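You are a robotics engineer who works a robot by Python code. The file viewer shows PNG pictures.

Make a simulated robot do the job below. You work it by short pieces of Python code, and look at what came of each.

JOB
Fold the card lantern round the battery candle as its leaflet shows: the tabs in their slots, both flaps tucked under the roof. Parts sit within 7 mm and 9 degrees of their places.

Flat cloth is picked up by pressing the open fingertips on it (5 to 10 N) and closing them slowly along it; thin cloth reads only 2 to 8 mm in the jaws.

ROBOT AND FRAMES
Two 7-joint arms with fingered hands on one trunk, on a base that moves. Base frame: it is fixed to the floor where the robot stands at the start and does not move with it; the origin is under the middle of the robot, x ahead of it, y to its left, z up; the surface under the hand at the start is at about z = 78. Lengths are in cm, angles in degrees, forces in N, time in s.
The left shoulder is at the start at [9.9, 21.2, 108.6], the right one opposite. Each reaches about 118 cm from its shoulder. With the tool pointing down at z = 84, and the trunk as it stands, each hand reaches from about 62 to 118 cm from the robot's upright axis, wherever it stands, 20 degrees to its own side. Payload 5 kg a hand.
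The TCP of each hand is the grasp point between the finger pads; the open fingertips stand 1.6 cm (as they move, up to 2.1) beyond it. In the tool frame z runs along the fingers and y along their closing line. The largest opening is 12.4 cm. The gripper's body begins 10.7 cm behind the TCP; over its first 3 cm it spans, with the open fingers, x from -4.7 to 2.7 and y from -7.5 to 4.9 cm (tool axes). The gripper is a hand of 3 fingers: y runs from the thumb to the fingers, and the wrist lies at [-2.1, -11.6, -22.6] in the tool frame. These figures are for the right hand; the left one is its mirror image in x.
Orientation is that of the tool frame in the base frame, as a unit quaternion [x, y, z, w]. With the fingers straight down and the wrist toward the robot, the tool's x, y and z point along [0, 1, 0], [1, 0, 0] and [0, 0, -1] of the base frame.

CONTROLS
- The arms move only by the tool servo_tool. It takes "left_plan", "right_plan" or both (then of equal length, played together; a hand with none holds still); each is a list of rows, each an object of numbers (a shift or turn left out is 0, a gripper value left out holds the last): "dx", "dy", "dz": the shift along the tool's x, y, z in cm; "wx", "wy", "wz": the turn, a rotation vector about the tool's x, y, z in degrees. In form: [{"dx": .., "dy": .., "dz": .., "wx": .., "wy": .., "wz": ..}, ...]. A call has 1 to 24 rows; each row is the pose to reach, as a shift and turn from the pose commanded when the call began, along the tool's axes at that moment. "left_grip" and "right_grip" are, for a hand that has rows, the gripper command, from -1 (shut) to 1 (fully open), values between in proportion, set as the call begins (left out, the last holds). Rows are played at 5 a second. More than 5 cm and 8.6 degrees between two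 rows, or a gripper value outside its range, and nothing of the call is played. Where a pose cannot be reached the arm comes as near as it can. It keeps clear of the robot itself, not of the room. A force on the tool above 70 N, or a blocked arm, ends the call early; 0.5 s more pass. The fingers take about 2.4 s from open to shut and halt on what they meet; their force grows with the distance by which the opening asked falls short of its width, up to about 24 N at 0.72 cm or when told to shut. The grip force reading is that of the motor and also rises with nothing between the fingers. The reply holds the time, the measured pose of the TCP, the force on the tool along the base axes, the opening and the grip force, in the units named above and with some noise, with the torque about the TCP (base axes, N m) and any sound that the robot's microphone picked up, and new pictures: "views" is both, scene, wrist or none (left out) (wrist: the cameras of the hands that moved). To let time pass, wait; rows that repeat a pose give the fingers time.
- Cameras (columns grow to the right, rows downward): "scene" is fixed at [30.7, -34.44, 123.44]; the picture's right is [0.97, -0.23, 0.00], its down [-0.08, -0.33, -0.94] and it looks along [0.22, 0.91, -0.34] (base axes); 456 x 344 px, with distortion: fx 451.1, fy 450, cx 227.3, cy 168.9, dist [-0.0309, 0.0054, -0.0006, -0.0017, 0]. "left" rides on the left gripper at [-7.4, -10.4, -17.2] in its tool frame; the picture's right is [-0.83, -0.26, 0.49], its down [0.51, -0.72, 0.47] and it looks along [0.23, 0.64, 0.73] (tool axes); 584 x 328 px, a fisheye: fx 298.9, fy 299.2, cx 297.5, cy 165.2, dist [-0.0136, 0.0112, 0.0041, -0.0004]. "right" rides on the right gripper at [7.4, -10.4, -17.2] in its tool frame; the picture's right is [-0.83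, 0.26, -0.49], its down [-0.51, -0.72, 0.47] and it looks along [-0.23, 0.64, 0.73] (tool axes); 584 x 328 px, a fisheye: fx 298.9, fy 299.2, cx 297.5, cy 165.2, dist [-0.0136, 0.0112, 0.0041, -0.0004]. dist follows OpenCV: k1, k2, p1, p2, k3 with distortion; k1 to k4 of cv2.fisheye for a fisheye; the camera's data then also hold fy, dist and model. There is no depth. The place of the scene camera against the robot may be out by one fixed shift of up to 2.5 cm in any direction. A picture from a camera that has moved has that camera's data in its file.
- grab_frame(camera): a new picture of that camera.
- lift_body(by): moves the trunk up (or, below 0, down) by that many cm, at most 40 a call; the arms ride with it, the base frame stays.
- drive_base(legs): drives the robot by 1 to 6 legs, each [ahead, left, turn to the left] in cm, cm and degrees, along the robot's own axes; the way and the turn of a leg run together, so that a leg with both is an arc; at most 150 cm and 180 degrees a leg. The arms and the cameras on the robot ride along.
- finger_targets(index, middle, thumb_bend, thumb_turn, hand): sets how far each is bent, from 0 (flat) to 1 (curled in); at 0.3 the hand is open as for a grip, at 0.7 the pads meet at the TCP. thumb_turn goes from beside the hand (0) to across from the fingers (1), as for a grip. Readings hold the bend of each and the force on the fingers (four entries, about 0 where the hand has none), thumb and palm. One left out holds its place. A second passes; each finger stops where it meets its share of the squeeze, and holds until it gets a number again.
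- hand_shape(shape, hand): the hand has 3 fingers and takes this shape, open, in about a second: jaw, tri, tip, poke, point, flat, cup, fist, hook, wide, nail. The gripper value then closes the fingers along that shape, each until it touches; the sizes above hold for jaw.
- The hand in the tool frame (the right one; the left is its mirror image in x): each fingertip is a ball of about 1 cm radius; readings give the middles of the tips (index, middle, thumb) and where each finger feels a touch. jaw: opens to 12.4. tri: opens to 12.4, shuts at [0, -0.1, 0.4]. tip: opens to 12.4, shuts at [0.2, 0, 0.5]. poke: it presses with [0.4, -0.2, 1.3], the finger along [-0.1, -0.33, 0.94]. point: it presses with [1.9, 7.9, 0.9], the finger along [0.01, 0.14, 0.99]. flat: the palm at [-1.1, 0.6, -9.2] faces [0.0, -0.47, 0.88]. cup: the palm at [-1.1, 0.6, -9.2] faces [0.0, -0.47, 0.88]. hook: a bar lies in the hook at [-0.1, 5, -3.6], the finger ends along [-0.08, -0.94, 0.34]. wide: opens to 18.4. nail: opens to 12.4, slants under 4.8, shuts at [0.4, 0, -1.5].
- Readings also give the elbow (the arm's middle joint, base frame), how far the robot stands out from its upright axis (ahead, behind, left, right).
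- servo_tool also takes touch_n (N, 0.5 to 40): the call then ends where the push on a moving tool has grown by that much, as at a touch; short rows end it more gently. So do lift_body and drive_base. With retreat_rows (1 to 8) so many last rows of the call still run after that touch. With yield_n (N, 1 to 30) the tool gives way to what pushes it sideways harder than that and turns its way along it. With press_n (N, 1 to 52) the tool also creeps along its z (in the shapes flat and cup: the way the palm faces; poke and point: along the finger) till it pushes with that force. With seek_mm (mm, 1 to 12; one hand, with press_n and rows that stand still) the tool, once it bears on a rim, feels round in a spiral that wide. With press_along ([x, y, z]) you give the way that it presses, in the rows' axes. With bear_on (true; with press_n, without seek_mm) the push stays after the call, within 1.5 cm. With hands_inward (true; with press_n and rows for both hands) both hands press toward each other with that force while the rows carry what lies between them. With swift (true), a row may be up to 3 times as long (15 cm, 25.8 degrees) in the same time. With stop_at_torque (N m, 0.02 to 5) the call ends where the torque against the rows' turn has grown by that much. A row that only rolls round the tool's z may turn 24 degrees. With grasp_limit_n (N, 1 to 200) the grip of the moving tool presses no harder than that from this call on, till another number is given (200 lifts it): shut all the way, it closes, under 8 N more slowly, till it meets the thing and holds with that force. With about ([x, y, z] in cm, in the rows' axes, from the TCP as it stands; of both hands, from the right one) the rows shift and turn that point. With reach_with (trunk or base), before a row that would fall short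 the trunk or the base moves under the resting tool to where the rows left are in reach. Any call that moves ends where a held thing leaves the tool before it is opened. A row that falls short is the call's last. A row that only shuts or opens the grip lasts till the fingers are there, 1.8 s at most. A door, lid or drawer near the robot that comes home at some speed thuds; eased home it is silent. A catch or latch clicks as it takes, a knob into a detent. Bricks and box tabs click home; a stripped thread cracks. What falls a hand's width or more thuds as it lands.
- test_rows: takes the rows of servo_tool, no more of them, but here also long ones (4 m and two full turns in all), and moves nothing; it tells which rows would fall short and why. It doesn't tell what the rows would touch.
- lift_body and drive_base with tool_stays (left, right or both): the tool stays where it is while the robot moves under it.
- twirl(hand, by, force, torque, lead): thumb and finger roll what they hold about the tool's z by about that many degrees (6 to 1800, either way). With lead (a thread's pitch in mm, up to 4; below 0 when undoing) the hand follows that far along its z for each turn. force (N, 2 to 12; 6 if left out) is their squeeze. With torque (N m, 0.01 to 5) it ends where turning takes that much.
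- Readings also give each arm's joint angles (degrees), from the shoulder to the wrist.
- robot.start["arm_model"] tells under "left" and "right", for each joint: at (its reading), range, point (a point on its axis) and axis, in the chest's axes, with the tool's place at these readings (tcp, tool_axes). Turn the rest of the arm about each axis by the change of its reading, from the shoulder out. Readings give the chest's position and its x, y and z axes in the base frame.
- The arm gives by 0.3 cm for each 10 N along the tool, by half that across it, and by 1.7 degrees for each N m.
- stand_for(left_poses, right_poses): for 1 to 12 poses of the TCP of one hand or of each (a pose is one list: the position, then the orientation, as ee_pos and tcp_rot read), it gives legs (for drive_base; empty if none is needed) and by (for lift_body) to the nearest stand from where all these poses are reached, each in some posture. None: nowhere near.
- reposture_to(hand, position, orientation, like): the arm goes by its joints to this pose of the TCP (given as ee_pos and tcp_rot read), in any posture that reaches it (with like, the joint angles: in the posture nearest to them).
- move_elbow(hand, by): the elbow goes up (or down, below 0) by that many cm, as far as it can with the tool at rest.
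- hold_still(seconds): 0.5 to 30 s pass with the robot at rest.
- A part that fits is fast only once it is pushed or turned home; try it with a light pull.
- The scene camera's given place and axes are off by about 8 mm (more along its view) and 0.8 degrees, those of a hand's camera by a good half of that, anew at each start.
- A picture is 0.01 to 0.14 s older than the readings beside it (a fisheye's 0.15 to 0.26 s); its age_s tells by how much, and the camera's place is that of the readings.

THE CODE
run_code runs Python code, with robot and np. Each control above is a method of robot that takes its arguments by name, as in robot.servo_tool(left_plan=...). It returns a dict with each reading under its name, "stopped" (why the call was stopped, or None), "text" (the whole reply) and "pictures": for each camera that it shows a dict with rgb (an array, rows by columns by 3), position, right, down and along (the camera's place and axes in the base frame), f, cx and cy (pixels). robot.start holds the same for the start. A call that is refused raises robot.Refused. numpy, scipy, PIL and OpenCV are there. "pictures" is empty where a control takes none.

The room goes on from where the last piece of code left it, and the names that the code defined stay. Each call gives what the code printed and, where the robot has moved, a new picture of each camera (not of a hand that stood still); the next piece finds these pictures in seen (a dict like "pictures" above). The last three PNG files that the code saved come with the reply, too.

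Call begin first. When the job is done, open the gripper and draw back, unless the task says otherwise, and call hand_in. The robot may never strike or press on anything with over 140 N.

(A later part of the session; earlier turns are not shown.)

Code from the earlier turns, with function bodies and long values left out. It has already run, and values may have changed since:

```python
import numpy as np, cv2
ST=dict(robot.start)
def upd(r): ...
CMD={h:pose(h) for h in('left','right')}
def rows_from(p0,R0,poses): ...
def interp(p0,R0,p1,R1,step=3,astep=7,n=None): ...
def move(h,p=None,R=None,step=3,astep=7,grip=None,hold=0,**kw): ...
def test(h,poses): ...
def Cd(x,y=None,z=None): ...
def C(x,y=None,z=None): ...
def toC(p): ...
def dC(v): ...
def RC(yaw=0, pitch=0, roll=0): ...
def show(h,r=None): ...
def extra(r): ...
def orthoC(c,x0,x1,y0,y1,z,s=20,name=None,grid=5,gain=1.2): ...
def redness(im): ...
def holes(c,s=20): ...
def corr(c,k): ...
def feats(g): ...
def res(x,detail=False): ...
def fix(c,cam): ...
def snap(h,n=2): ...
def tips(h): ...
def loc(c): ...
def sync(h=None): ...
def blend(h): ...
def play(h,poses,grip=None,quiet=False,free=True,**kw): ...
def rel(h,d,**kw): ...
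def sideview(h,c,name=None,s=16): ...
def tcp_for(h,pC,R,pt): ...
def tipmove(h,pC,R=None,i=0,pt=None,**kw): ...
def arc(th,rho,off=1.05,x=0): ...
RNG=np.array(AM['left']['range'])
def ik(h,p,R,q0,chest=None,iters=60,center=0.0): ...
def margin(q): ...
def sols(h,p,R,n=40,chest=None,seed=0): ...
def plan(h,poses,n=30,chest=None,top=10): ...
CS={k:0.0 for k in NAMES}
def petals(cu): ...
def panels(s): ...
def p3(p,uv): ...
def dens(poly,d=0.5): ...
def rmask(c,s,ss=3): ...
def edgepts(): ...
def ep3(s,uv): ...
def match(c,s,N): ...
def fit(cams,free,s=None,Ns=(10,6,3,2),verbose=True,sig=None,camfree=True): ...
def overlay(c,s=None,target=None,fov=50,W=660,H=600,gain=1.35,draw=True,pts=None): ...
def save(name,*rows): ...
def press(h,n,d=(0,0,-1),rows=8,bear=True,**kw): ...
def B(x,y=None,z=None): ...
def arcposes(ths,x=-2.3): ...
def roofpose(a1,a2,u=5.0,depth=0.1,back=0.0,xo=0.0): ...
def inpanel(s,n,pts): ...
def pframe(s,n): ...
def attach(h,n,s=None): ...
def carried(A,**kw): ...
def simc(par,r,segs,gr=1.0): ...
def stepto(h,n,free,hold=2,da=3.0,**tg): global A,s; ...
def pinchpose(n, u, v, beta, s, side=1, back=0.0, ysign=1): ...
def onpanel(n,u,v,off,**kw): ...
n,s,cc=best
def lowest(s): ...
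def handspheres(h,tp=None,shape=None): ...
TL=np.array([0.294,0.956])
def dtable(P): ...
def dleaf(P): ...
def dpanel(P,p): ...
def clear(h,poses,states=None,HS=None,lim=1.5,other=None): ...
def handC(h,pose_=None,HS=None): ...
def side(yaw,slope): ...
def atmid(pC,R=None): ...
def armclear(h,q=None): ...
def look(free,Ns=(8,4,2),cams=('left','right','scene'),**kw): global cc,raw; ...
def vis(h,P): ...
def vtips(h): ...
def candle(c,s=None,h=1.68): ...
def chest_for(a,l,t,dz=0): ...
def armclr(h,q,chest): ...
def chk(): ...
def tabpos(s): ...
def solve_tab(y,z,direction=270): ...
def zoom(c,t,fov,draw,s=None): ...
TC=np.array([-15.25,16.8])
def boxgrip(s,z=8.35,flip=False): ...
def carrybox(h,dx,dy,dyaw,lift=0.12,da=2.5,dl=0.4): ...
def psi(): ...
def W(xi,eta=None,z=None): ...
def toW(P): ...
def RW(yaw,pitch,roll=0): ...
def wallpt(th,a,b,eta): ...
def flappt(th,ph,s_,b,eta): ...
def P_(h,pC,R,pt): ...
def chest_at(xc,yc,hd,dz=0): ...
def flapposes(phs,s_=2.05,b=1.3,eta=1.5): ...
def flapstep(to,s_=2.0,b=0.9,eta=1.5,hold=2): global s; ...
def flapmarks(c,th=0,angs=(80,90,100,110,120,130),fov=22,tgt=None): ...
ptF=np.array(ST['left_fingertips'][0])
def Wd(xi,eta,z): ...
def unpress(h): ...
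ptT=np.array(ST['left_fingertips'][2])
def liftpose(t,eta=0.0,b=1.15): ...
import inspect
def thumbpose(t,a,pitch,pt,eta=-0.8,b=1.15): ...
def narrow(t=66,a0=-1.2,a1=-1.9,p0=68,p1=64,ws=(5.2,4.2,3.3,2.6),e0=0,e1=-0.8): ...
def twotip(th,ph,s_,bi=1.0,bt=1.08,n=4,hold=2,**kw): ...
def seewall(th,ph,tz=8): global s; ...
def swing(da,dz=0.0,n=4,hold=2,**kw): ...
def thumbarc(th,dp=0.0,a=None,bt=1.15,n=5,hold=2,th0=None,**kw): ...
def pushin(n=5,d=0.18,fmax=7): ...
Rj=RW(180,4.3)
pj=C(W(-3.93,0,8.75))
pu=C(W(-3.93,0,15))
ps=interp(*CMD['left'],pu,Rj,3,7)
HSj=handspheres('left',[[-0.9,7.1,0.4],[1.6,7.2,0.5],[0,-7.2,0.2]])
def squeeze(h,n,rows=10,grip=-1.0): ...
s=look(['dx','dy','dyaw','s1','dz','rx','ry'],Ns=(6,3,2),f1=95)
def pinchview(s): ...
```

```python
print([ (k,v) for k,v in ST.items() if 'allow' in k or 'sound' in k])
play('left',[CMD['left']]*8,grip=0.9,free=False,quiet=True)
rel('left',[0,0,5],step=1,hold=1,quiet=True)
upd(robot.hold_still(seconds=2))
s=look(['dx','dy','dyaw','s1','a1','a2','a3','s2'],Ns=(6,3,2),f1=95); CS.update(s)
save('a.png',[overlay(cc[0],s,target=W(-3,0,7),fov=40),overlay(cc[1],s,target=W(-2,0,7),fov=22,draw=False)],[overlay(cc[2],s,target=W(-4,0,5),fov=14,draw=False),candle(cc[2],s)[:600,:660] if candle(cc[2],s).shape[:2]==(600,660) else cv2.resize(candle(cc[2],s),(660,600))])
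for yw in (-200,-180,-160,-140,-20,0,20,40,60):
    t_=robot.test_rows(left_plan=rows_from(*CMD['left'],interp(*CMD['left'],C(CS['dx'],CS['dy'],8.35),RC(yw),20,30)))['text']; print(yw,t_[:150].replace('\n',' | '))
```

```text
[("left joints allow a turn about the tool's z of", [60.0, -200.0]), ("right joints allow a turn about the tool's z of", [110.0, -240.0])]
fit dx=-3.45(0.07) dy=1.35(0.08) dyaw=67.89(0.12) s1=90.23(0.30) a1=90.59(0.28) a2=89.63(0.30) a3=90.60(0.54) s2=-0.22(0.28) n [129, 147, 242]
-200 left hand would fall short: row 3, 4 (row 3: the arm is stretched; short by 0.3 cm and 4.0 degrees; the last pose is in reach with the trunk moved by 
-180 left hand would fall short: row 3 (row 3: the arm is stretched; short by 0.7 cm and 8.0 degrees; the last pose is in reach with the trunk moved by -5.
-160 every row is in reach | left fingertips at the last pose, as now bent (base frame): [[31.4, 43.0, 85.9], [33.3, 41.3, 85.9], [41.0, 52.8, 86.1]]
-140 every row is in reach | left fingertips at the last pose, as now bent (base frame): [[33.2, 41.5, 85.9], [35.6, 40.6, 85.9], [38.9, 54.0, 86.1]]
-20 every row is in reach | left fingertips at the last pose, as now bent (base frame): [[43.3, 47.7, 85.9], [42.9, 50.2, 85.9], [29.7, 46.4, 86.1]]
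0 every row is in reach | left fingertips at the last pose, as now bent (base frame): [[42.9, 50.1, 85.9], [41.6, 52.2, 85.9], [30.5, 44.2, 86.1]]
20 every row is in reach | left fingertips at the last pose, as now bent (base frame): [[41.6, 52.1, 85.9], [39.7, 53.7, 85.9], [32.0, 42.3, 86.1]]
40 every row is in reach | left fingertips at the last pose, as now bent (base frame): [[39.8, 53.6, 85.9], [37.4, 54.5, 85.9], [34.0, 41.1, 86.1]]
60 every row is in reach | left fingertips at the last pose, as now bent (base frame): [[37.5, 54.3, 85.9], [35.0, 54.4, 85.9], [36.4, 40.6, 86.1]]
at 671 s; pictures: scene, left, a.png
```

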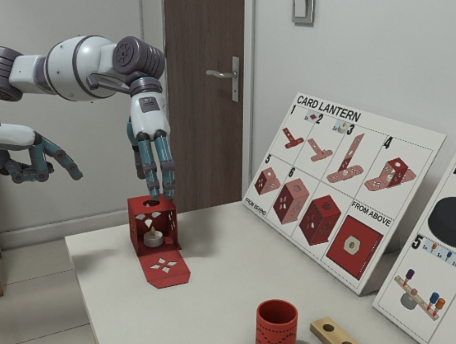

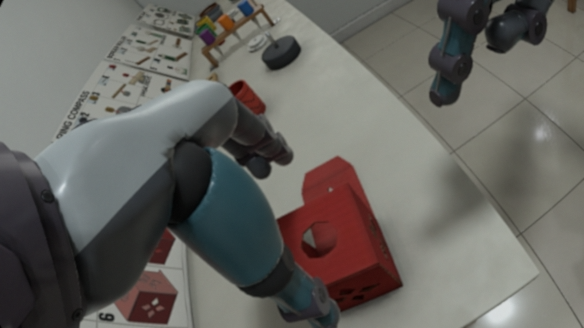

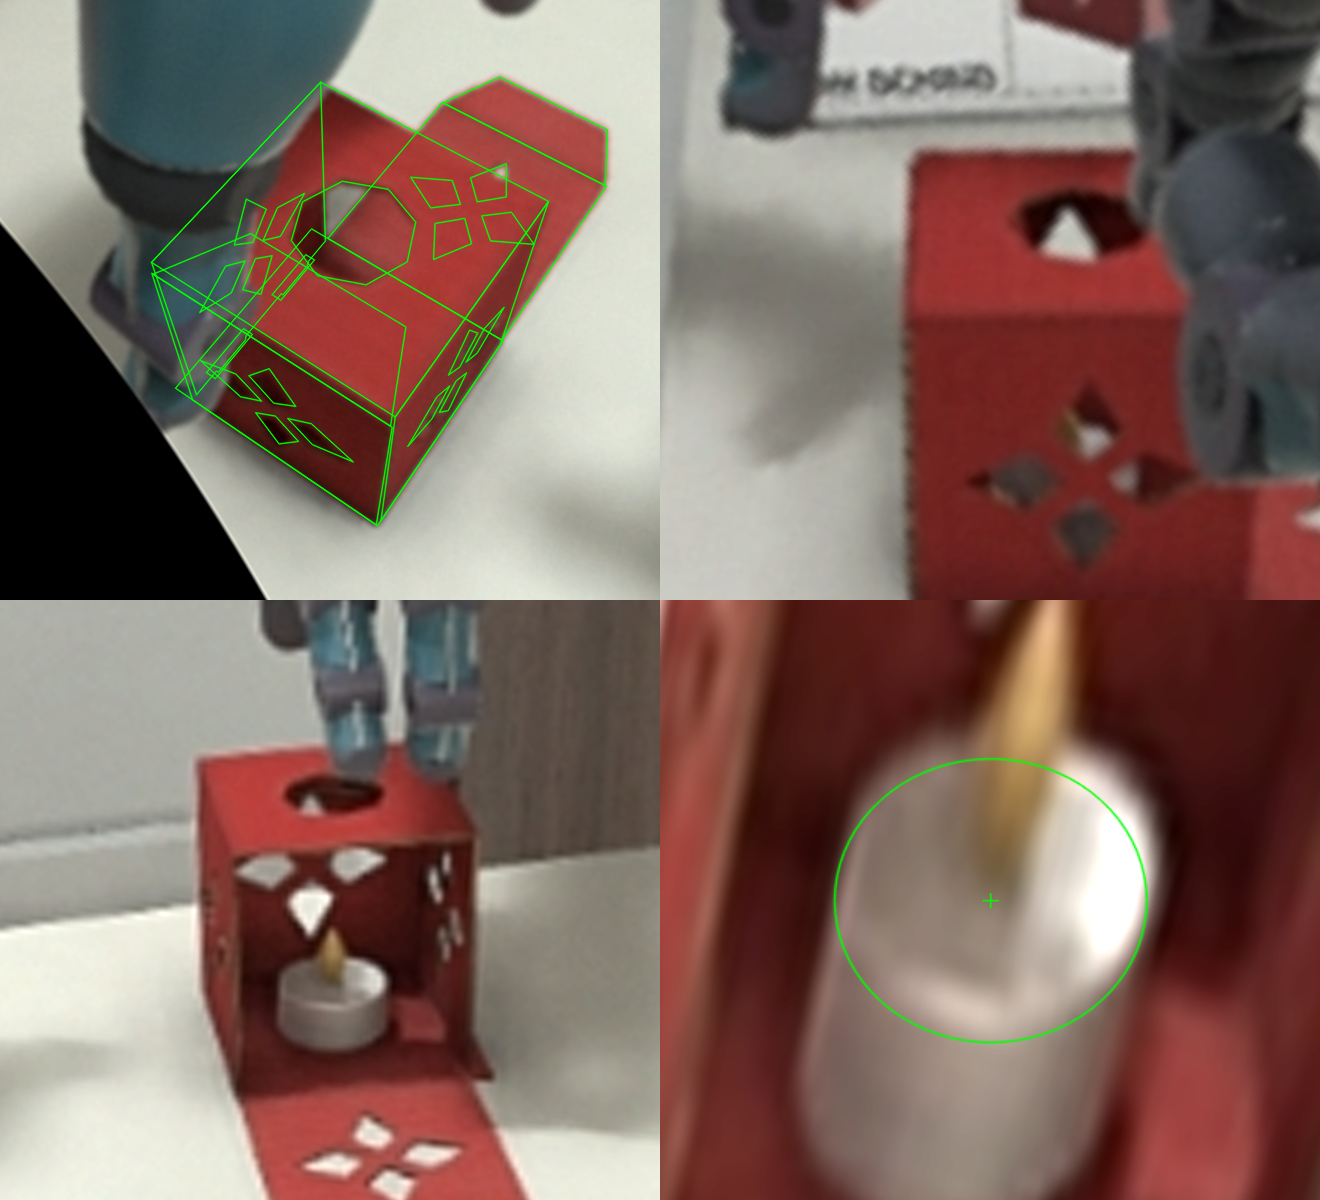

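```python
CS['s2']=0
rel('right',[-6,-14,4],step=3,hold=0,quiet=True); show('right')
pg,Rg=boxgrip(CS)
move('left',pg+[0,0,6.5],Rg,step=2,grip=0.85,hold=1)
s=look(['dx','dy','dyaw'],Ns=(6,3,2)); CS.update(s)
pg,Rg=boxgrip(CS); off=(toW(tips('left'))-toW(vtips('left'))).mean(0); print('off',off)
move('left',pg,Rg,step=1.2,hold=2,touch_n=4)
s=look(['dx','dy','dyaw'],Ns=(6,3,2)); CS.update(s); print(toW(vtips('left')).round(2))
save('a.png',[overlay(cc[0],s,target=W(-4,0,7),fov=45,pts=vtips('left')),overlay(cc[2],s,target=W(-4,0,6),fov=18,pts=vtips('left'))])
```

```text
right t 673.0 pC [-29.77  -7.54  18.97] z [ 0.25 -0.08 -0.97] y [ 0.92 -0.3   0.26] F [-0.97 -0.72  0.4 ] w 0.01 ff [0.0, 0.0, 0.0, 0.1, 0.0, 0.0] q [ 47  61 -27 124  43 -57  31] stop None
left t 676.2 pC [-3.38  1.17 14.73] z [-0. -0. -1.] y [ 0.93 -0.37 -0.  ] F [0.11 0.4  0.2 ] w 11.31 ff [0.0, 0.1, 0.1, 0.0, 0.0, 0.0] q [ 83  13 -60  84  22 -92  66] stop None
fit dx=-3.38(0.06) dy=1.43(0.07) dyaw=67.84(0.12) n [166, 205, 274]
off [ 0.17  0.05 -0.07]
left t 679.3 pC [-3.39  1.49  8.21] z [-0. -0. -1.] y [ 0.93 -0.38 -0.  ] F [0.33 0.39 0.5 ] w 11.31 ff [0.0, 0.1, 0.0, 0.1, 0.0, 0.1] q [ 79  13 -62  82  19 -87  67] stop None
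fit dx=-3.43(0.06) dy=1.40(0.07) dyaw=67.91(0.12) n [150, 213, 273]
[[-5.17 -6.79  7.74]
 [-2.76 -6.89  7.86]
 [-4.24  6.75  8.04]]
at 679 s; pictures: scene, right, left, a.png
```

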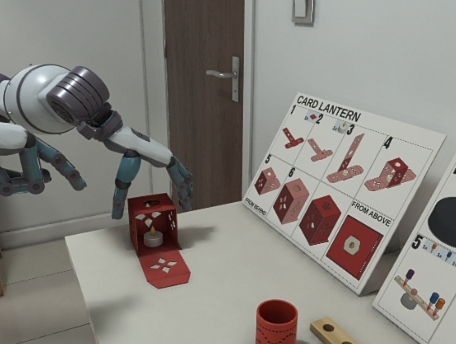

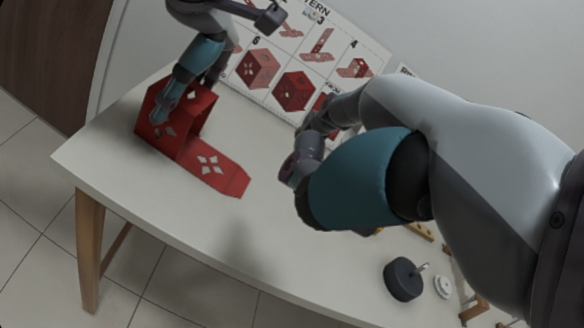

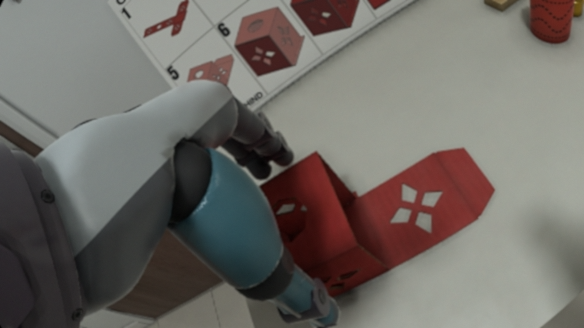

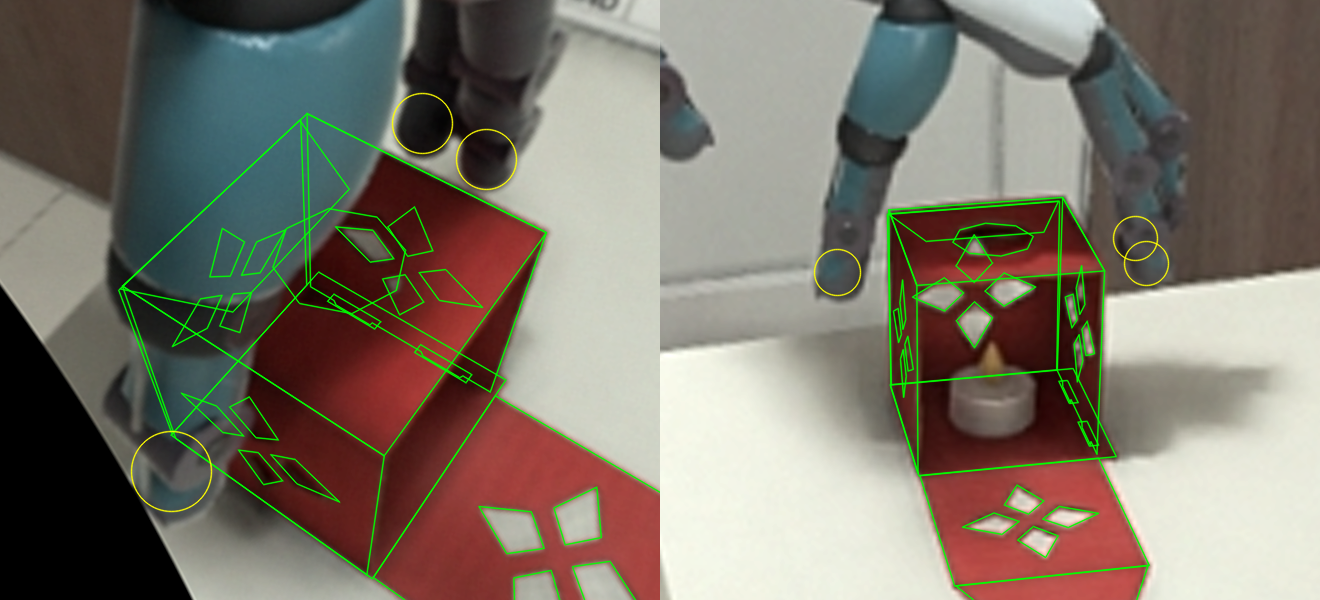

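```python
rel('left',[0,0,0.2],hold=0,quiet=True)
squeeze('left',5,rows=14)
s=look(['dx','dy','dyaw','dz','rx','ry','a1','a2','a3'],Ns=(6,3,2)); CS.update({k:s[k] for k in('dx','dy','dyaw')})
carrybox('left',-3.1,1.7,-50)
s=look(['dx','dy','dyaw','dz','rx','ry'],Ns=(10,6,3,2))
save('a.png',[overlay(cc[0],s,target=W(-4,0,7),fov=45,pts=vtips('left')),overlay(cc[1],s,target=W(-4,0,4),fov=35)],[overlay(cc[2],s,target=W(-4,0,6),fov=22,pts=vtips('left')),overlay(cc[1],s,target=W(-4,0,4),fov=20,draw=False)])
```

```text
5 w 7.84 ff [3.1, 1.3, 0.0, 0.1, 4.5, 0.0] F [ 1.3  0.1 -0.6] [[-0.79, 4.34, 0.48], [1.49, 4.31, 0.44], [-0.01, -3.82, 0.42]] []
fit dx=-3.06(0.07) dy=1.33(0.09) dyaw=67.43(0.14) dz=-0.01(0.07) rx=-0.56(0.28) ry=-0.11(0.19) a1=90.73(0.36) a2=89.34(0.30) a3=91.76(0.54) n [149, 212, 259]
   >> left_touch: [[-0.73, 4.24, 0.5], [1.55, 4.26, 0.49], [-0.02, -3.87, 0.45]]
   >> left_touch: [[-0.83, 4.19, 0.52], [1.57, 4.32, 0.57], [-0.1, -3.89, 0.38]]
   >> left_touch: [[-0.76, 4.24, 0.52], [1.44, 4.22, 0.5], [-0.08, -4.05, 0.42]]
left t 698.3 pC [-2.87  1.97  8.61] z [ 0.   -0.01 -1.  ] y [-0.76 -0.65  0.  ] F [ 0.71 -0.17  0.6 ] w 7.82 ff [3.4, 0.9, 0.0, 0.1, 4.6, 0.0] q [ 90  11 -61  50  92 -80 -75] stop None
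fit dx=-3.00(0.07) dy=1.74(0.09) dyaw=-49.70(0.16) dz=0.27(0.07) rx=-0.56(0.23) ry=0.87(0.15) n [148, 188, 176]
at 698 s; pictures: scene, left, a.png
```

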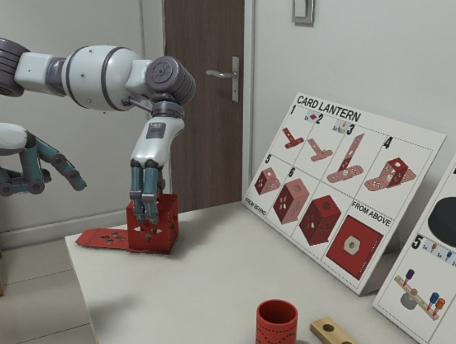

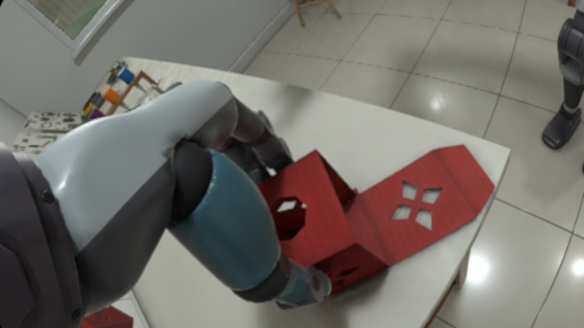

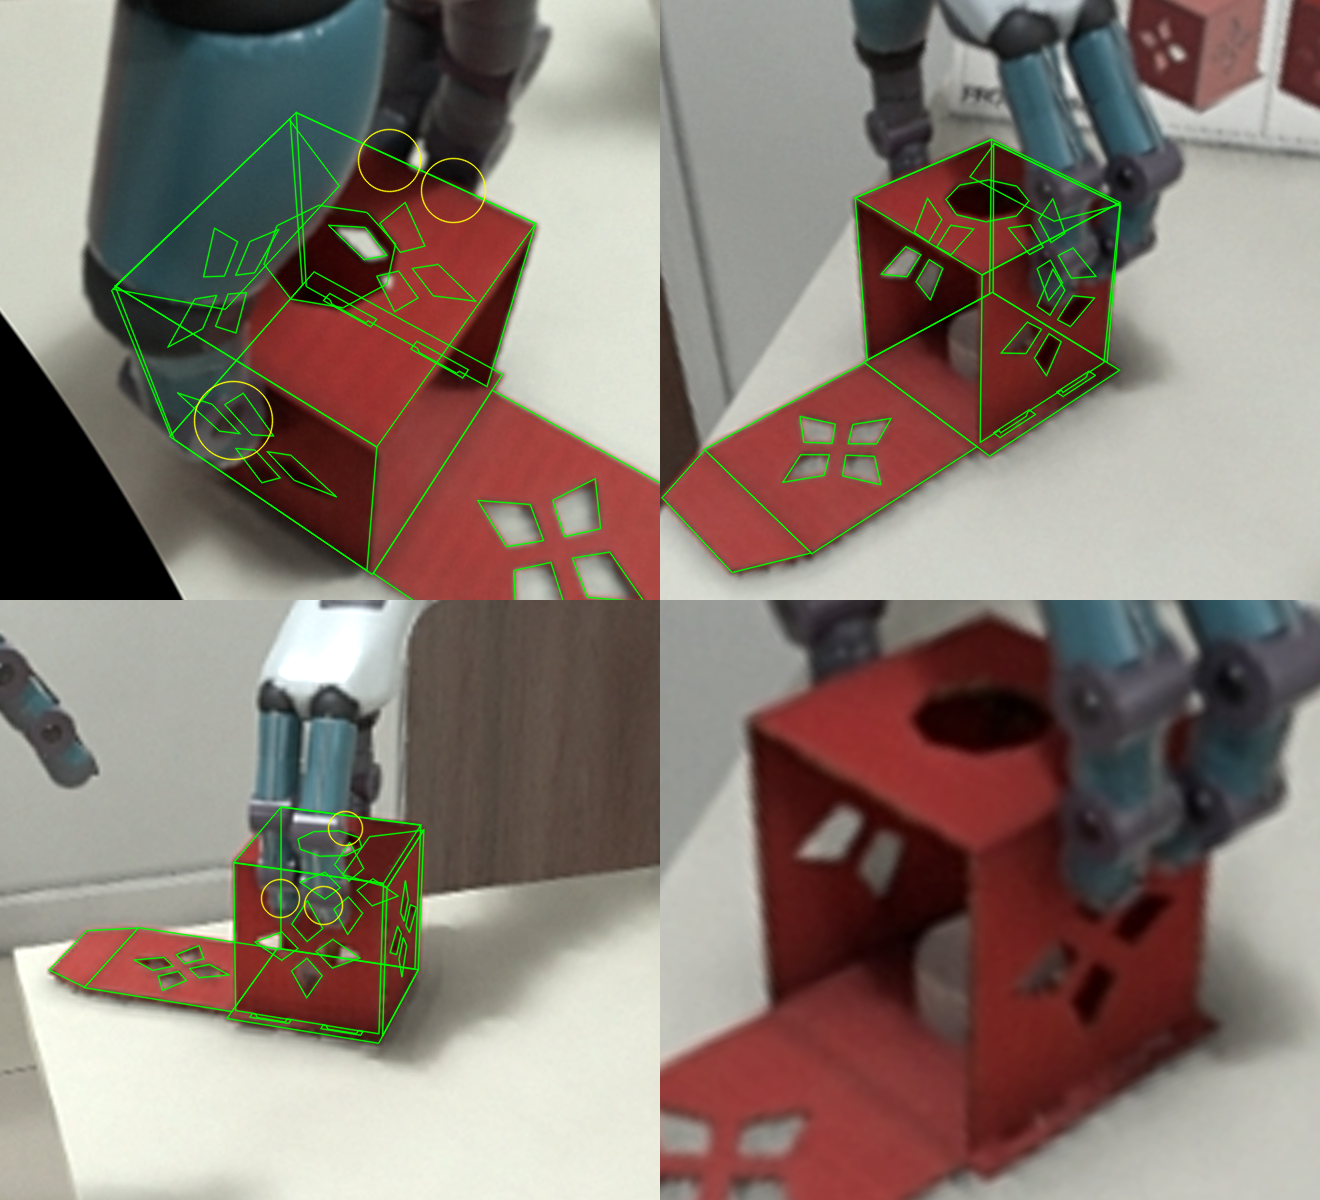

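```python
CS.update({k:s[k] for k in('dx','dy','dyaw')})
rel('left',[0,0,-0.27],step=0.1,hold=1,quiet=True)
play('left',[CMD['left']]*7,grip=0.85,free=False,quiet=True)
rel('left',[0,0,6],step=1.2,hold=1,quiet=True)
s=look(['dx','dy','dyaw','s1'],Ns=(6,3,2)); CS.update(s)
pg,Rg=boxgrip(CS,flip=True); pu=pg+[0,0,6]
ps=interp(*CMD['left'],pu,RC(-50),3,7)+interp(pu,RC(-50),pu,Rg,3,7)
clear('left',ps+interp(pu,Rg,pg,Rg,1,5),other=handC('right'),lim=8)
print(test('left',ps[::3]+[(pu,Rg),(pg,Rg)])['text'][:200])
```

```text
fit dx=-2.95(0.07) dy=1.71(0.08) dyaw=-49.55(0.15) s1=89.62(0.32) n [162, 246, 189]
front/thumb2 1.6@31; roof/thumb2 1.6@31; back/index2 1.6@31; roof/index2 1.6@30; back/middle2 1.7@31; farflap/index2 1.7@30; roof/middle2 1.7@30; front/thumb1 2.0@31; roof/thumb1 2.0@31; farflap/thumb2 2.1@31; roof/index1 2.2@31; back/index1 2.2@31; roof/middle1 2.5@31; back/middle1 2.5@31
every row is in reach
left fingertips at the last pose, as now bent (base frame): [[40.0, 54.1, 85.9], [37.6, 54.9, 85.9], [34.4, 41.7, 86.0]]
every row is in reach
left fingertips at the last pose, as now bent (base frame): [[40.0, 54.1, 85.9], [37.6, 54.9, 85.9], [34.4, 41.7, 86.0]]
at 704 s; pictures: scene, left
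```

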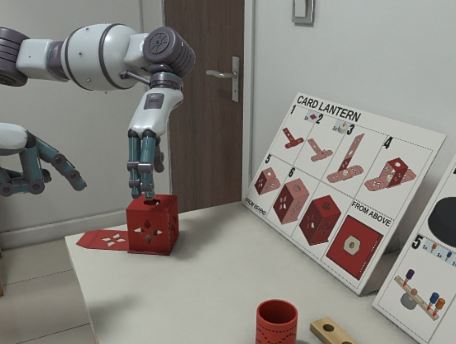

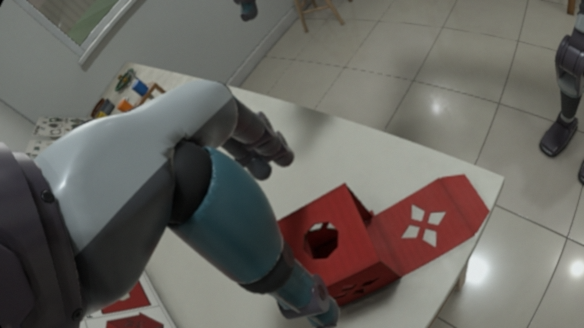

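```python
play('left',ps+[ps[-1]])
s=look(['dx','dy','dyaw'],Ns=(6,3,2)); CS.update(s)
pg,Rg=boxgrip(CS,z=8.5,flip=True)
move('left',pg,Rg,step=1.2,hold=2,touch_n=4)
s=look(['dx','dy','dyaw'],Ns=(6,3,2)); CS.update(s); print(toW(vtips('left')).round(2))
save('a.png',[overlay(cc[0],s,target=W(-4,0,7),fov=45,pts=vtips('left')),overlay(cc[1],s,target=W(-4,0,6),fov=30,pts=vtips('left'))])
```

```text
left t 710.3 pC [-2.94  1.8  14.38] z [ 0. -0. -1.] y [0.76 0.65 0.  ] F [-0.26  0.15 -0.1 ] w 11.49 ff [0.0, 0.0, 0.1, 0.0, 0.1, 0.0] q [  97    2  -77   61   39 -115  124] stop None
fit dx=-2.95(0.07) dy=1.81(0.08) dyaw=-49.65(0.16) n [129, 248, 192]
left t 713.3 pC [-3.08  1.72  8.45] z [ 0.  0. -1.] y [0.76 0.65 0.  ] F [-0.52  0.29 -0.2 ] w 11.49 ff [0.0, 0.0, 0.0, 0.0, 0.0, 0.1] q [  95    2  -83   58   42 -110  127] stop None
fit dx=-2.97(0.06) dy=1.78(0.08) dyaw=-49.63(0.16) n [126, 206, 190]
[[-3.12  6.6   8.11]
 [-5.67  6.71  8.04]
 [-4.1  -6.91  8.13]]
at 713 s; pictures: scene, left, a.png
```

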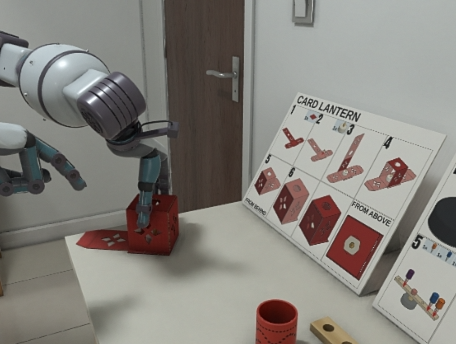

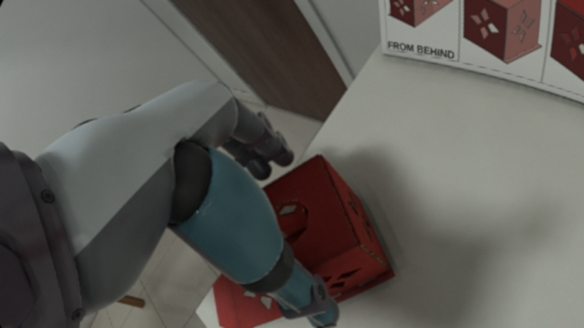

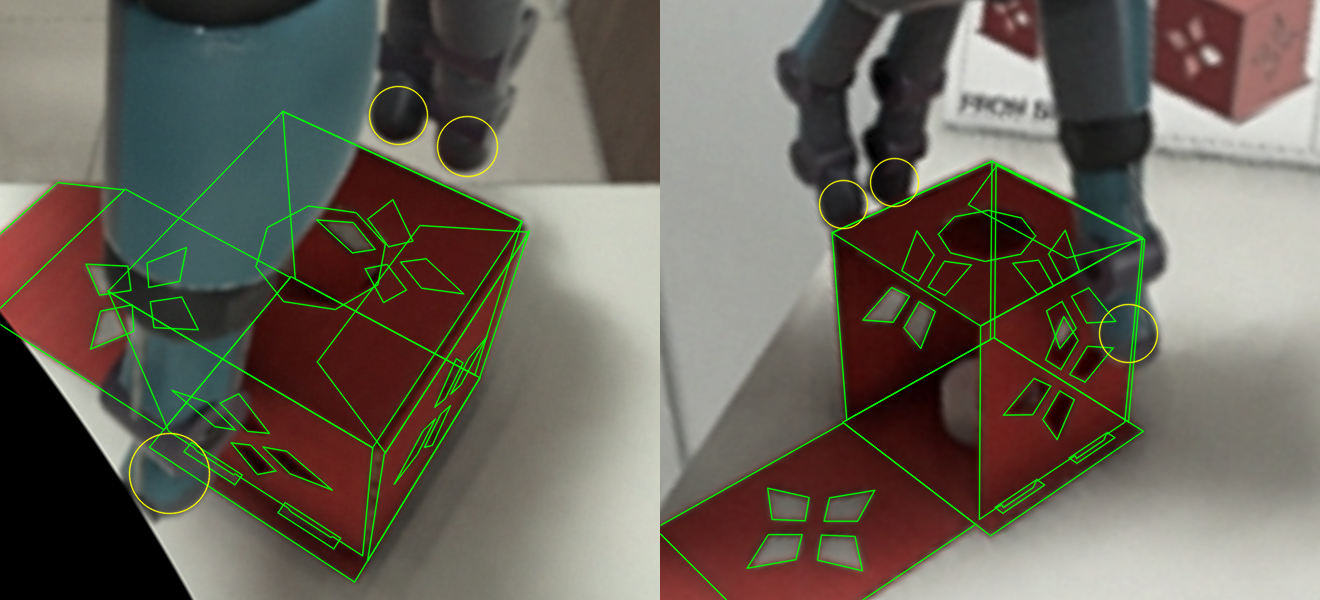

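```python
squeeze('left',5,rows=14)
s=look(['dx','dy','dyaw','dz','rx','ry'],Ns=(6,3,2)); CS.update({k:s[k] for k in('dx','dy','dyaw')})
carrybox('left',-3.05,1.9,-107.0)
s=look(['dx','dy','dyaw','dz','rx','ry'],Ns=(10,6,3,2))
SIDE=-1; CS.update({k:s[k] for k in('dx','dy','dyaw')})
print(psi(), 'edge xi',(TC-np.array(W(0,0,0)[:2]))@TL)
save('a.png',[overlay(cc[0],s,target=W(-4,0,7),fov=45,pts=vtips('left')),overlay(cc[1],s,target=W(2,0,4),fov=35)])
```

```text
5 w 7.74 ff [3.0, 1.8, 0.0, 0.0, 4.7, 0.0] F [-0.7 -0.2 -0.4] [[-0.82, 3.77, 0.49], [1.57, 3.8, 0.54], [0.02, -4.46, 0.24]] []
fit dx=-3.14(0.07) dy=1.74(0.08) dyaw=-49.83(0.18) dz=0.03(0.07) rx=0.37(0.26) ry=0.47(0.15) n [127, 214, 190]
   >> left_touch: [[-0.87, 3.78, 0.48], [1.53, 3.77, 0.54], [0.05, -4.4, 0.25]]
   >> left_touch: [[-0.77, 3.83, 0.48], [1.53, 3.8, 0.44], [0.03, -4.43, 0.34]]
left t 724.2 pC [-2.82  1.69  8.4 ] z [ 0.01  0.   -1.  ] y [ 0.96 -0.29  0.  ] F [ 0.41  0.12 -0.1 ] w 7.73 ff [3.2, 1.7, 0.0, 0.0, 4.7, 0.0] q [ 98  17 -90  81  38 -80  88] stop None
fit dx=-2.81(0.07) dy=1.99(0.09) dyaw=-106.81(0.17) dz=-0.04(0.07) rx=0.29(0.26) ry=0.66(0.17) n [133, 180, 173]
73.1896161870819 edge xi 6.252136658029277
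at 724 s; pictures: scene, left, a.png
```

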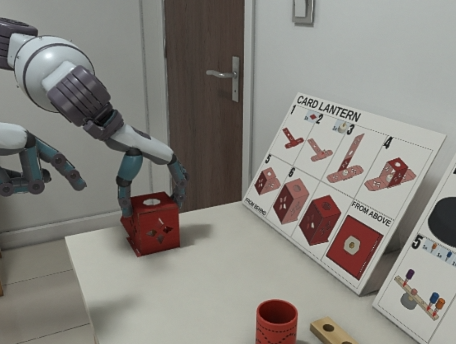

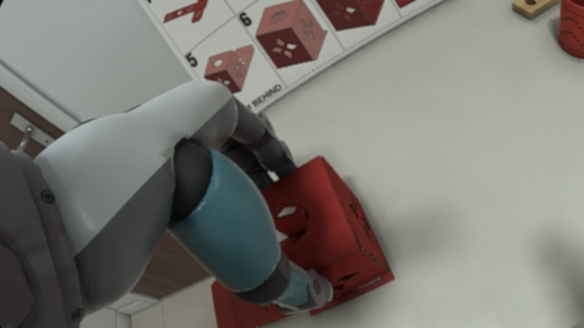

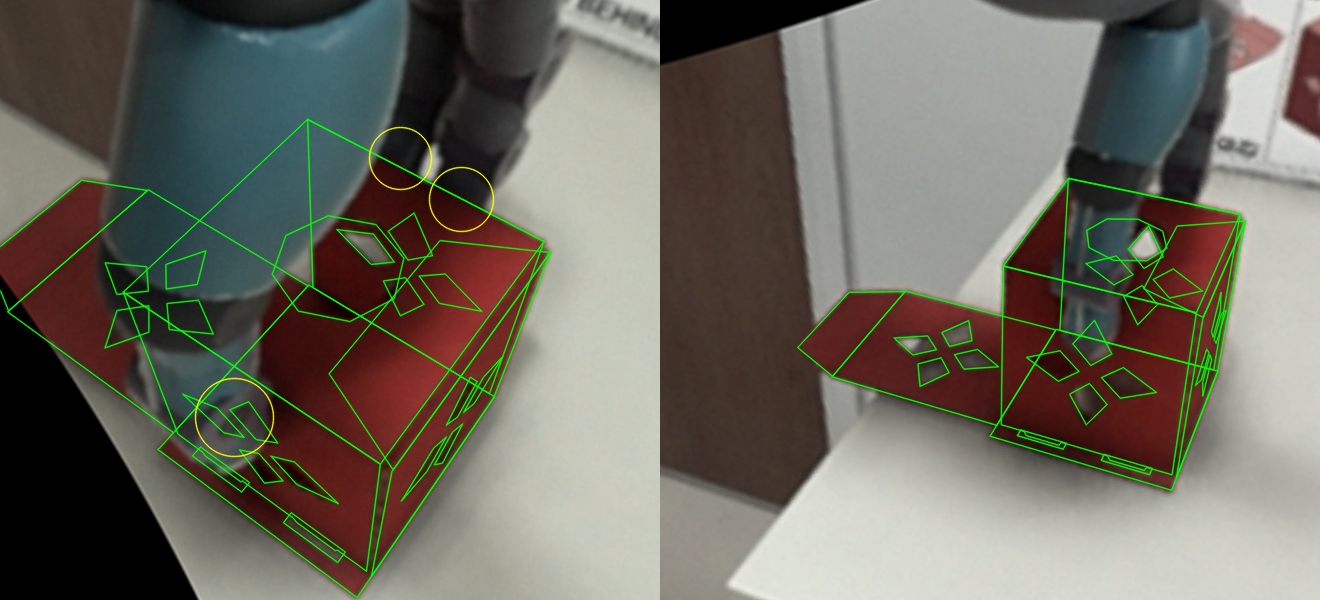

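```python
play('left',[CMD['left']]*7,grip=0.85,free=False,quiet=True)
rel('left',[0,0,6],step=1.2,hold=1,quiet=True)
s=look(['dx','dy','dyaw','s1','s2'],Ns=(6,3,2)); CS.update(s); CS['s2']=0
print(TC,ptF)
pw=P_('left',W(24,1.5,6),RW(-160,36),ptF)
mid=(C(W(14,2,20)),RW(-130,15))
ps=interp(*CMD['left'],*mid,3,7)+interp(*mid,*pw,3,7)
clear('left',ps,other=handC('right'),lim=5); print(test('left',ps[::2])['text'][:200]); print(toW(toC(pw[0])))
```

```text
fit dx=-2.87(0.07) dy=1.89(0.08) dyaw=-107.01(0.17) s1=90.23(0.27) s2=0.27(0.30) n [128, 185, 185]
[-15.25  16.8 ] [-1.54 11.87 -3.  ]
all clear
every row is in reach
left fingertips at the last pose, as now bent (base frame): [[28.8, 77.8, 78.2], [30.9, 79.1, 78.2], [23.7, 87.6, 70.4]]
every row is in reach
left fingertips at the last pose, as now bent (base frame): [[28.8, 77.8, 78.2], [30.9, 79.1, 78.2], [23.7, 87.6, 70.4]]
[31.89  2.73 -3.4 ]
at 728 s; pictures: scene, left
```

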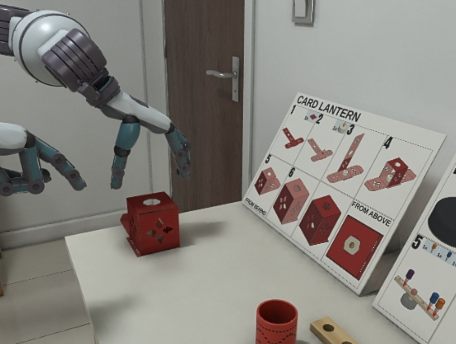

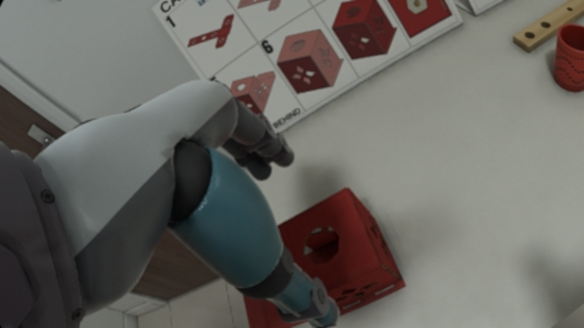

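```python
play('left',ps+[ps[-1]])
upd(robot.hand_shape(shape='point',hand='left')); upd(robot.hold_still(seconds=2))
upd(robot.finger_targets(index=0,hand='left'))
Rh=RW(-90,15); ptR=np.array(ST['right_fingertips'][0]); print(ptR)
pa=P_('right',W(5.5,9,12),Rh,ptR); pb=P_('right',W(5.5,2.4,3.0),Rh,ptR); pc=P_('right',W(5.5,2.4,1.2),Rh,ptR)
ps=interp(*CMD['right'],*pa,3,7)+interp(*pa,*pb,2,7)
clear('right',ps+[pc],other=handC('left'),lim=3); print(test('right',ps[::2]+[pc])['text'][:200])
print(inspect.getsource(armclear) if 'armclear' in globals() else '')
```

```text
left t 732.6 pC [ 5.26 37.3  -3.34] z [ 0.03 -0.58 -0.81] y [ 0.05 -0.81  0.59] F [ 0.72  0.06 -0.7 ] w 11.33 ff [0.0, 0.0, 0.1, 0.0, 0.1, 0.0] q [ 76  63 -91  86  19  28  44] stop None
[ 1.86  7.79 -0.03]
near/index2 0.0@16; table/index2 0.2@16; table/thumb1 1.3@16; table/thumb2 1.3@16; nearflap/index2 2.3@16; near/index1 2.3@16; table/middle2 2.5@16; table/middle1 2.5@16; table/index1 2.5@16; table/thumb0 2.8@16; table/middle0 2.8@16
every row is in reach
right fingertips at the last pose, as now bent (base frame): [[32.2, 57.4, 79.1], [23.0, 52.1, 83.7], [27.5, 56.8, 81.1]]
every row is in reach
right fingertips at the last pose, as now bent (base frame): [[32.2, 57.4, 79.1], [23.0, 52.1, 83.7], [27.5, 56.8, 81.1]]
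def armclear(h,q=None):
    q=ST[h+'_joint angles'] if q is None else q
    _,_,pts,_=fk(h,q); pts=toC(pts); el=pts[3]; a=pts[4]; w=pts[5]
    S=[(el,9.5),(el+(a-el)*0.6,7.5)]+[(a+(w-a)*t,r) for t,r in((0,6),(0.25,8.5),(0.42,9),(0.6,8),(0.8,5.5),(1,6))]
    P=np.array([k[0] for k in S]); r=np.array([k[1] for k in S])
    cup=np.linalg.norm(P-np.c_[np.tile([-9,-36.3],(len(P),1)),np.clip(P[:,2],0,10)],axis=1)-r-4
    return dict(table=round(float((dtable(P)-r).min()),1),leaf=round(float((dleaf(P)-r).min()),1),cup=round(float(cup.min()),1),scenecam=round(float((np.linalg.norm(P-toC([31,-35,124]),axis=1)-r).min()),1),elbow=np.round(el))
at 737 s; pictures: scene, left
```

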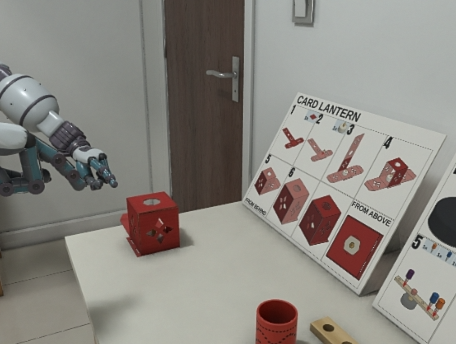

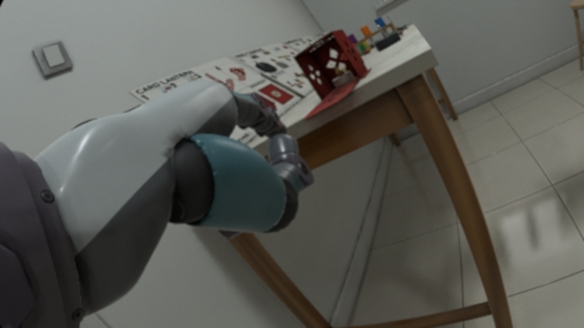

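```python
print(ST['left_fingertips'],armclear('left'),armclear('right'))
fp=flapposes([-12,0,20,40,60,80,100,122])+[P_('left',flappt(0,122,1.4,1.3,1.5),RW(-160,0),ptF)]
print(test('left',fp)['text'][:300])
print(test('left',[P_('left',W(14,0,-2.3),RW(-172,95),ptT)]+[liftpose(t) for t in(-5,20,40,68,90)])['text'][:400])
```

```text
[[-1.26, 9.12, -0.71], [1.4, -0.94, -6.91], [-2.29, 3.67, -3.33]] {'table': 42.3, 'leaf': 53.9, 'cup': 87.5, 'scenecam': 138.3, 'elbow': array([-13.,  90.,  35.])} {'table': 38.6, 'leaf': 69.7, 'cup': 46.6, 'scenecam': 55.2, 'elbow': array([-90.,  -7.,  28.])}
every row is in reach
left fingertips at the last pose, as now bent (base frame): [[31.2, 63.5, 77.7], [28.2, 73.4, 83.9], [27.5, 67.5, 80.3]]
every row is in reach
left fingertips at the last pose, as now bent (base frame): [[31.2, 63.5, 77.7], [28.2, 73.4, 83.9], [27.5, 67.5, 80.3]]
every row is in reach
left fingertips at the last pose, as now bent (base frame): [[36.0, 49.0, 98.2], [35.2, 59.1, 91.6], [33.5, 53.0, 94.3]]
every row is in reach
left fingertips at the last pose, as now bent (base frame): [[36.0, 49.0, 98.2], [35.2, 59.1, 91.6], [33.5, 53.0, 94.3]]
at 737 s; pictures: scene
```

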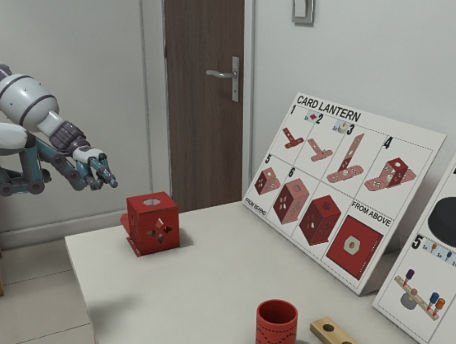

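```python
q=ST['left_joint angles']
for p,R in fp+[liftpose(t) for t in(-5,20,40,68,90)]:
    q,e,pts=ik('left',p,R,q,center=0.0); print(np.round(q).astype(int),round(e,2),np.round(toC(pts[3])))
play('right',ps+[ps[-1]])
s=look(['dx','dy','dyaw'],Ns=(6,3,2)); CS.update(s); print(toW(vtips('right'))[0],armclear('right'))
off=toW(tips('right'))[0]-toW(vtips('right'))[0]
tipmove('right',W(np.array([5.45,2.4,1.0])+off*[1,1,0]),step=0.4,touch_n=2,free=False)
press('right',10)
s=look(['dx','dy','dyaw','s2','f2'],Ns=(6,3,2)); print(toW(vtips('right'))[0],ST['left_fingertips'])
save('a.png',[overlay(cc[0],s,target=W(4,0,4),fov=35,pts=vtips('right')),overlay(cc[1],s,target=W(6,0,1),fov=45,pts=vtips('right'))])
```

```text
[ 71  48 -87  77  23  22  36] 0.0 [-12.  80.  26.]
[ 71  48 -88  78  23  22  36] 0.0 [-12.  80.  27.]
[ 76  50 -93  82  21  16  41] 0.01 [-11.  81.  30.]
[  83   52 -100   86   20   12   46] 0.01 [-9. 81. 33.]
[  92   52 -109   89   19    8   52] 0.01 [-8. 80. 37.]
[ 103   50 -121   92   19    4   58] 0.01 [-6. 78. 42.]
[ 113   46 -133   93   21    2   63] 0.01 [-5. 74. 47.]
[ 122   39 -144   94   25    2   69] 0.0 [-4. 69. 53.]
[ 128   34 -147   95   20    3   80] 6.06 [-5. 65. 57.]
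[ 64  17 -61  30  19  90  41] 0.01 [-20.  59.  16.]
[ 63  26 -62  49  18  75  39] 0.0 [-18.  66.  17.]
[ 64  31 -63  59  17  63  40] 0.01 [-16.  69.  18.]
[ 70  35 -69  71  14  44  45] 0.0 [-13.  71.  23.]
[ 72  34 -70  71  13  40  46] 0.0 [-12.  69.  23.]
right t 741.4 pC [-10.14  12.41   0.93] z [ 0.24 -0.08 -0.97] y [ 0.93 -0.28  0.25] F [-0.1  -0.17  1.2 ] w 0.01 ff [0.0, 0.0, 0.0, 0.1, 0.0, 0.0] q [ 51  26 -48 106   9 -61  38] stop None
fit dx=-2.92(0.07) dy=1.86(0.08) dyaw=-107.14(0.18) n [133, 49, 183]
[5.54 2.45 2.92] {'table': 16.5, 'leaf': 49.5, 'cup': 44.8, 'scenecam': 73.9, 'elbow': array([-69.,   5.,  12.])}
   >> right_touch: [[1.95, 7.63, 0.8], -, -]
right t 743.0 pC [-10.39  12.4   -0.98] z [ 0.24 -0.08 -0.97] y [ 0.93 -0.28  0.26] F [ 0.66 -0.25  1.3 ] w 0.01 ff [1.5, 0.1, 0.0, 0.0, 0.1, 0.0] q [ 50  26 -48 105   8 -59  38] stop None
   >> right_touch: [[1.83, 7.57, 0.54], -, -]
right t 745.1 pC [-10.19  12.59  -1.38] z [ 0.27 -0.08 -0.96] y [ 0.92 -0.28  0.28] F [ 0.22 -0.01  9.6 ] w 11.91 ff [8.9, 0.0, 0.0, 0.0, 0.0, 0.0] q [ 49  26 -48 105   6 -57  38] stop None
fit dx=-2.93(0.07) dy=1.80(0.08) dyaw=-106.98(0.22) s2=0.37(0.33) f2=-1.96(1.34) n [146, 43, 181]
[5.86 2.59 0.9 ] [[-1.5, 12.05, -3.35], [1.4, -0.94, -6.91], [-2.29, 3.67, -3.33]]
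at 745 s; pictures: scene, right, left, a.png
```

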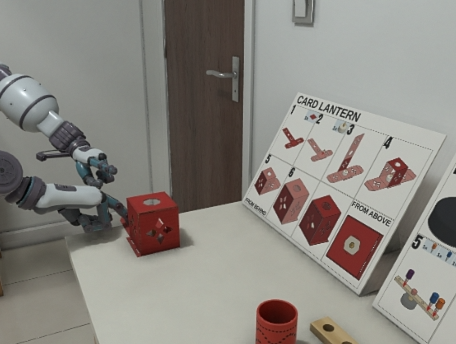

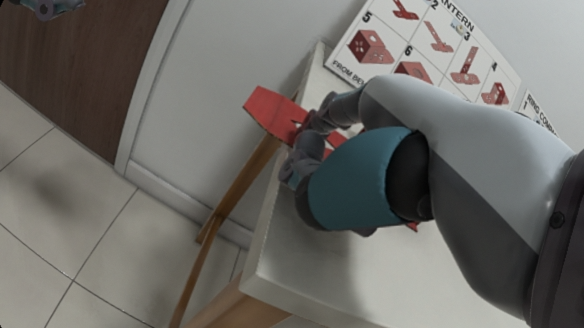

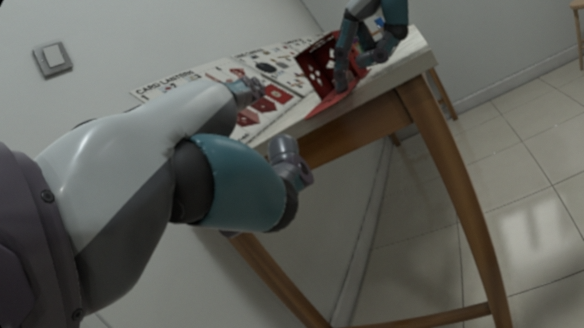

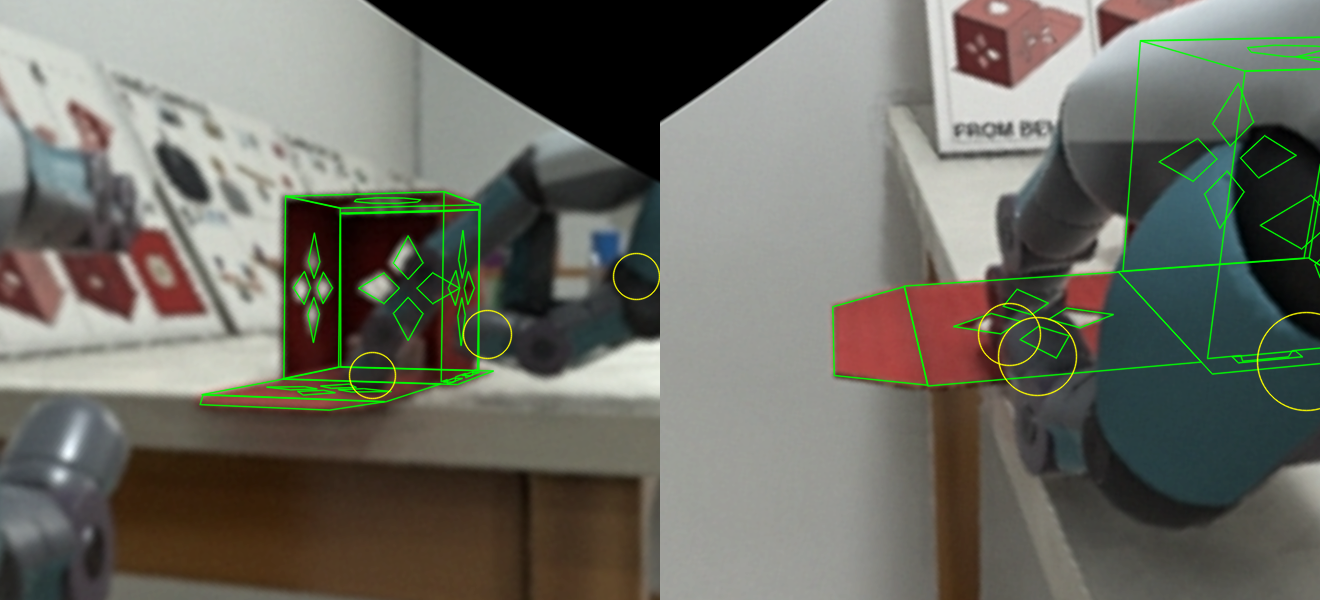

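```python
print(RNG.T)
ptF=np.array(ST['left_fingertips'][0]); 
r=upd(robot.move_elbow(hand='left',by=-15)); sync('left'); show('left'); print(armclear('left'))
fp=flapposes([-12,0,20,40,60,80,100,122])+[P_('left',flappt(0,122,1.4,1.3,1.5),RW(-160,0),ptF)]
q=ST['left_joint angles']
for p,R in fp+[liftpose(t) for t in(-5,20,40,68,90)]:
    q,e,pts=ik('left',p,R,q,center=0.0); print(np.round(q).astype(int),round(e,2),np.round(toC(pts[3])))
print(test('left',fp)['text'][:100])
clear('left',fp,[dict(CS,f2=f) for f in(0,0,20,40,60,80,100,122,122)],other=handC('right'),lim=2.5)
```

```text
[[ -66.  -23. -147.    2. -164. -115. -172.]
 [ 170.  147.  147.  144.  164.  115.  172.]]
left t 747.6 pC [ 5.25 37.28 -3.32] z [ 0.03 -0.58 -0.81] y [ 0.05 -0.81  0.59] F [-0.09  0.05  0.  ] w 6.98 ff [0.1, 0.0, 0.0, 0.0, 0.0, 0.1] q [ 38  51 -30  86 -50  35  93] stop None
{'table': 42.2, 'leaf': 53.8, 'cup': 87.4, 'scenecam': 138.2, 'elbow': array([-23.,  91.,  20.])}
[ 44  37 -38  76 -56  30  90] 0.0 [-24.  80.  14.]
[ 44  37 -38  77 -56  30  91] 0.0 [-23.  81.  14.]
[ 48  42 -45  81 -61  26 101] 0.01 [-21.  83.  17.]
[ 54  47 -54  85 -68  23 114] 0.01 [-18.  84.  21.]
[ 61  50 -64  88 -76  21 128] 0.01 [-15.  84.  25.]
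[ 69  52 -72  91 -88  22 145] 0.0 [-12.  84.  28.]
[ 75  52 -76  93 -97  27 157] 0.02 [-11.  83.  30.]
[  79   51  -78   94 -102   35  165] 0.02 [-10.  81.  32.]
[  81   51  -79   94 -104   40  168] 0.0 [-9. 80. 33.]
[ 58   8 -15  29 -25  91  53] 0.0 [-25.  56.  13.]
[ 52  12 -16  49 -28  76  59] 0.0 [-27.  61.  10.]
[ 50  15 -19  59 -31  66  64] 0.01 [-26.  64.  10.]
[ 52  21 -27  70 -40  49  76] 0.0 [-23.  67.  12.]
[ 54  20 -30  71 -42  46  79] 0.0 [-23.  65.  12.]
every row is in reach
left fingertips at the last pose, as now bent (base frame): [[32.3, 60.8, 79.9], [27.9, 73.4, 83.5], [27.2, 67.5, 79.9]]
every row is in reach
left fingertips at the last pose, as now bent (base frame): [[32.3, 60.8, 79.9
nearflap/index2 -0.6@1; nearflap/index1 -0.4@0; near/index2 0.8@8; otherhand/index2 1.3@7; otherhand/index1 2.1@7; table/index2 2.3@8; nearflap/index0 2.3@0; near/index1 2.4@0
at 748 s; pictures: scene, right
```

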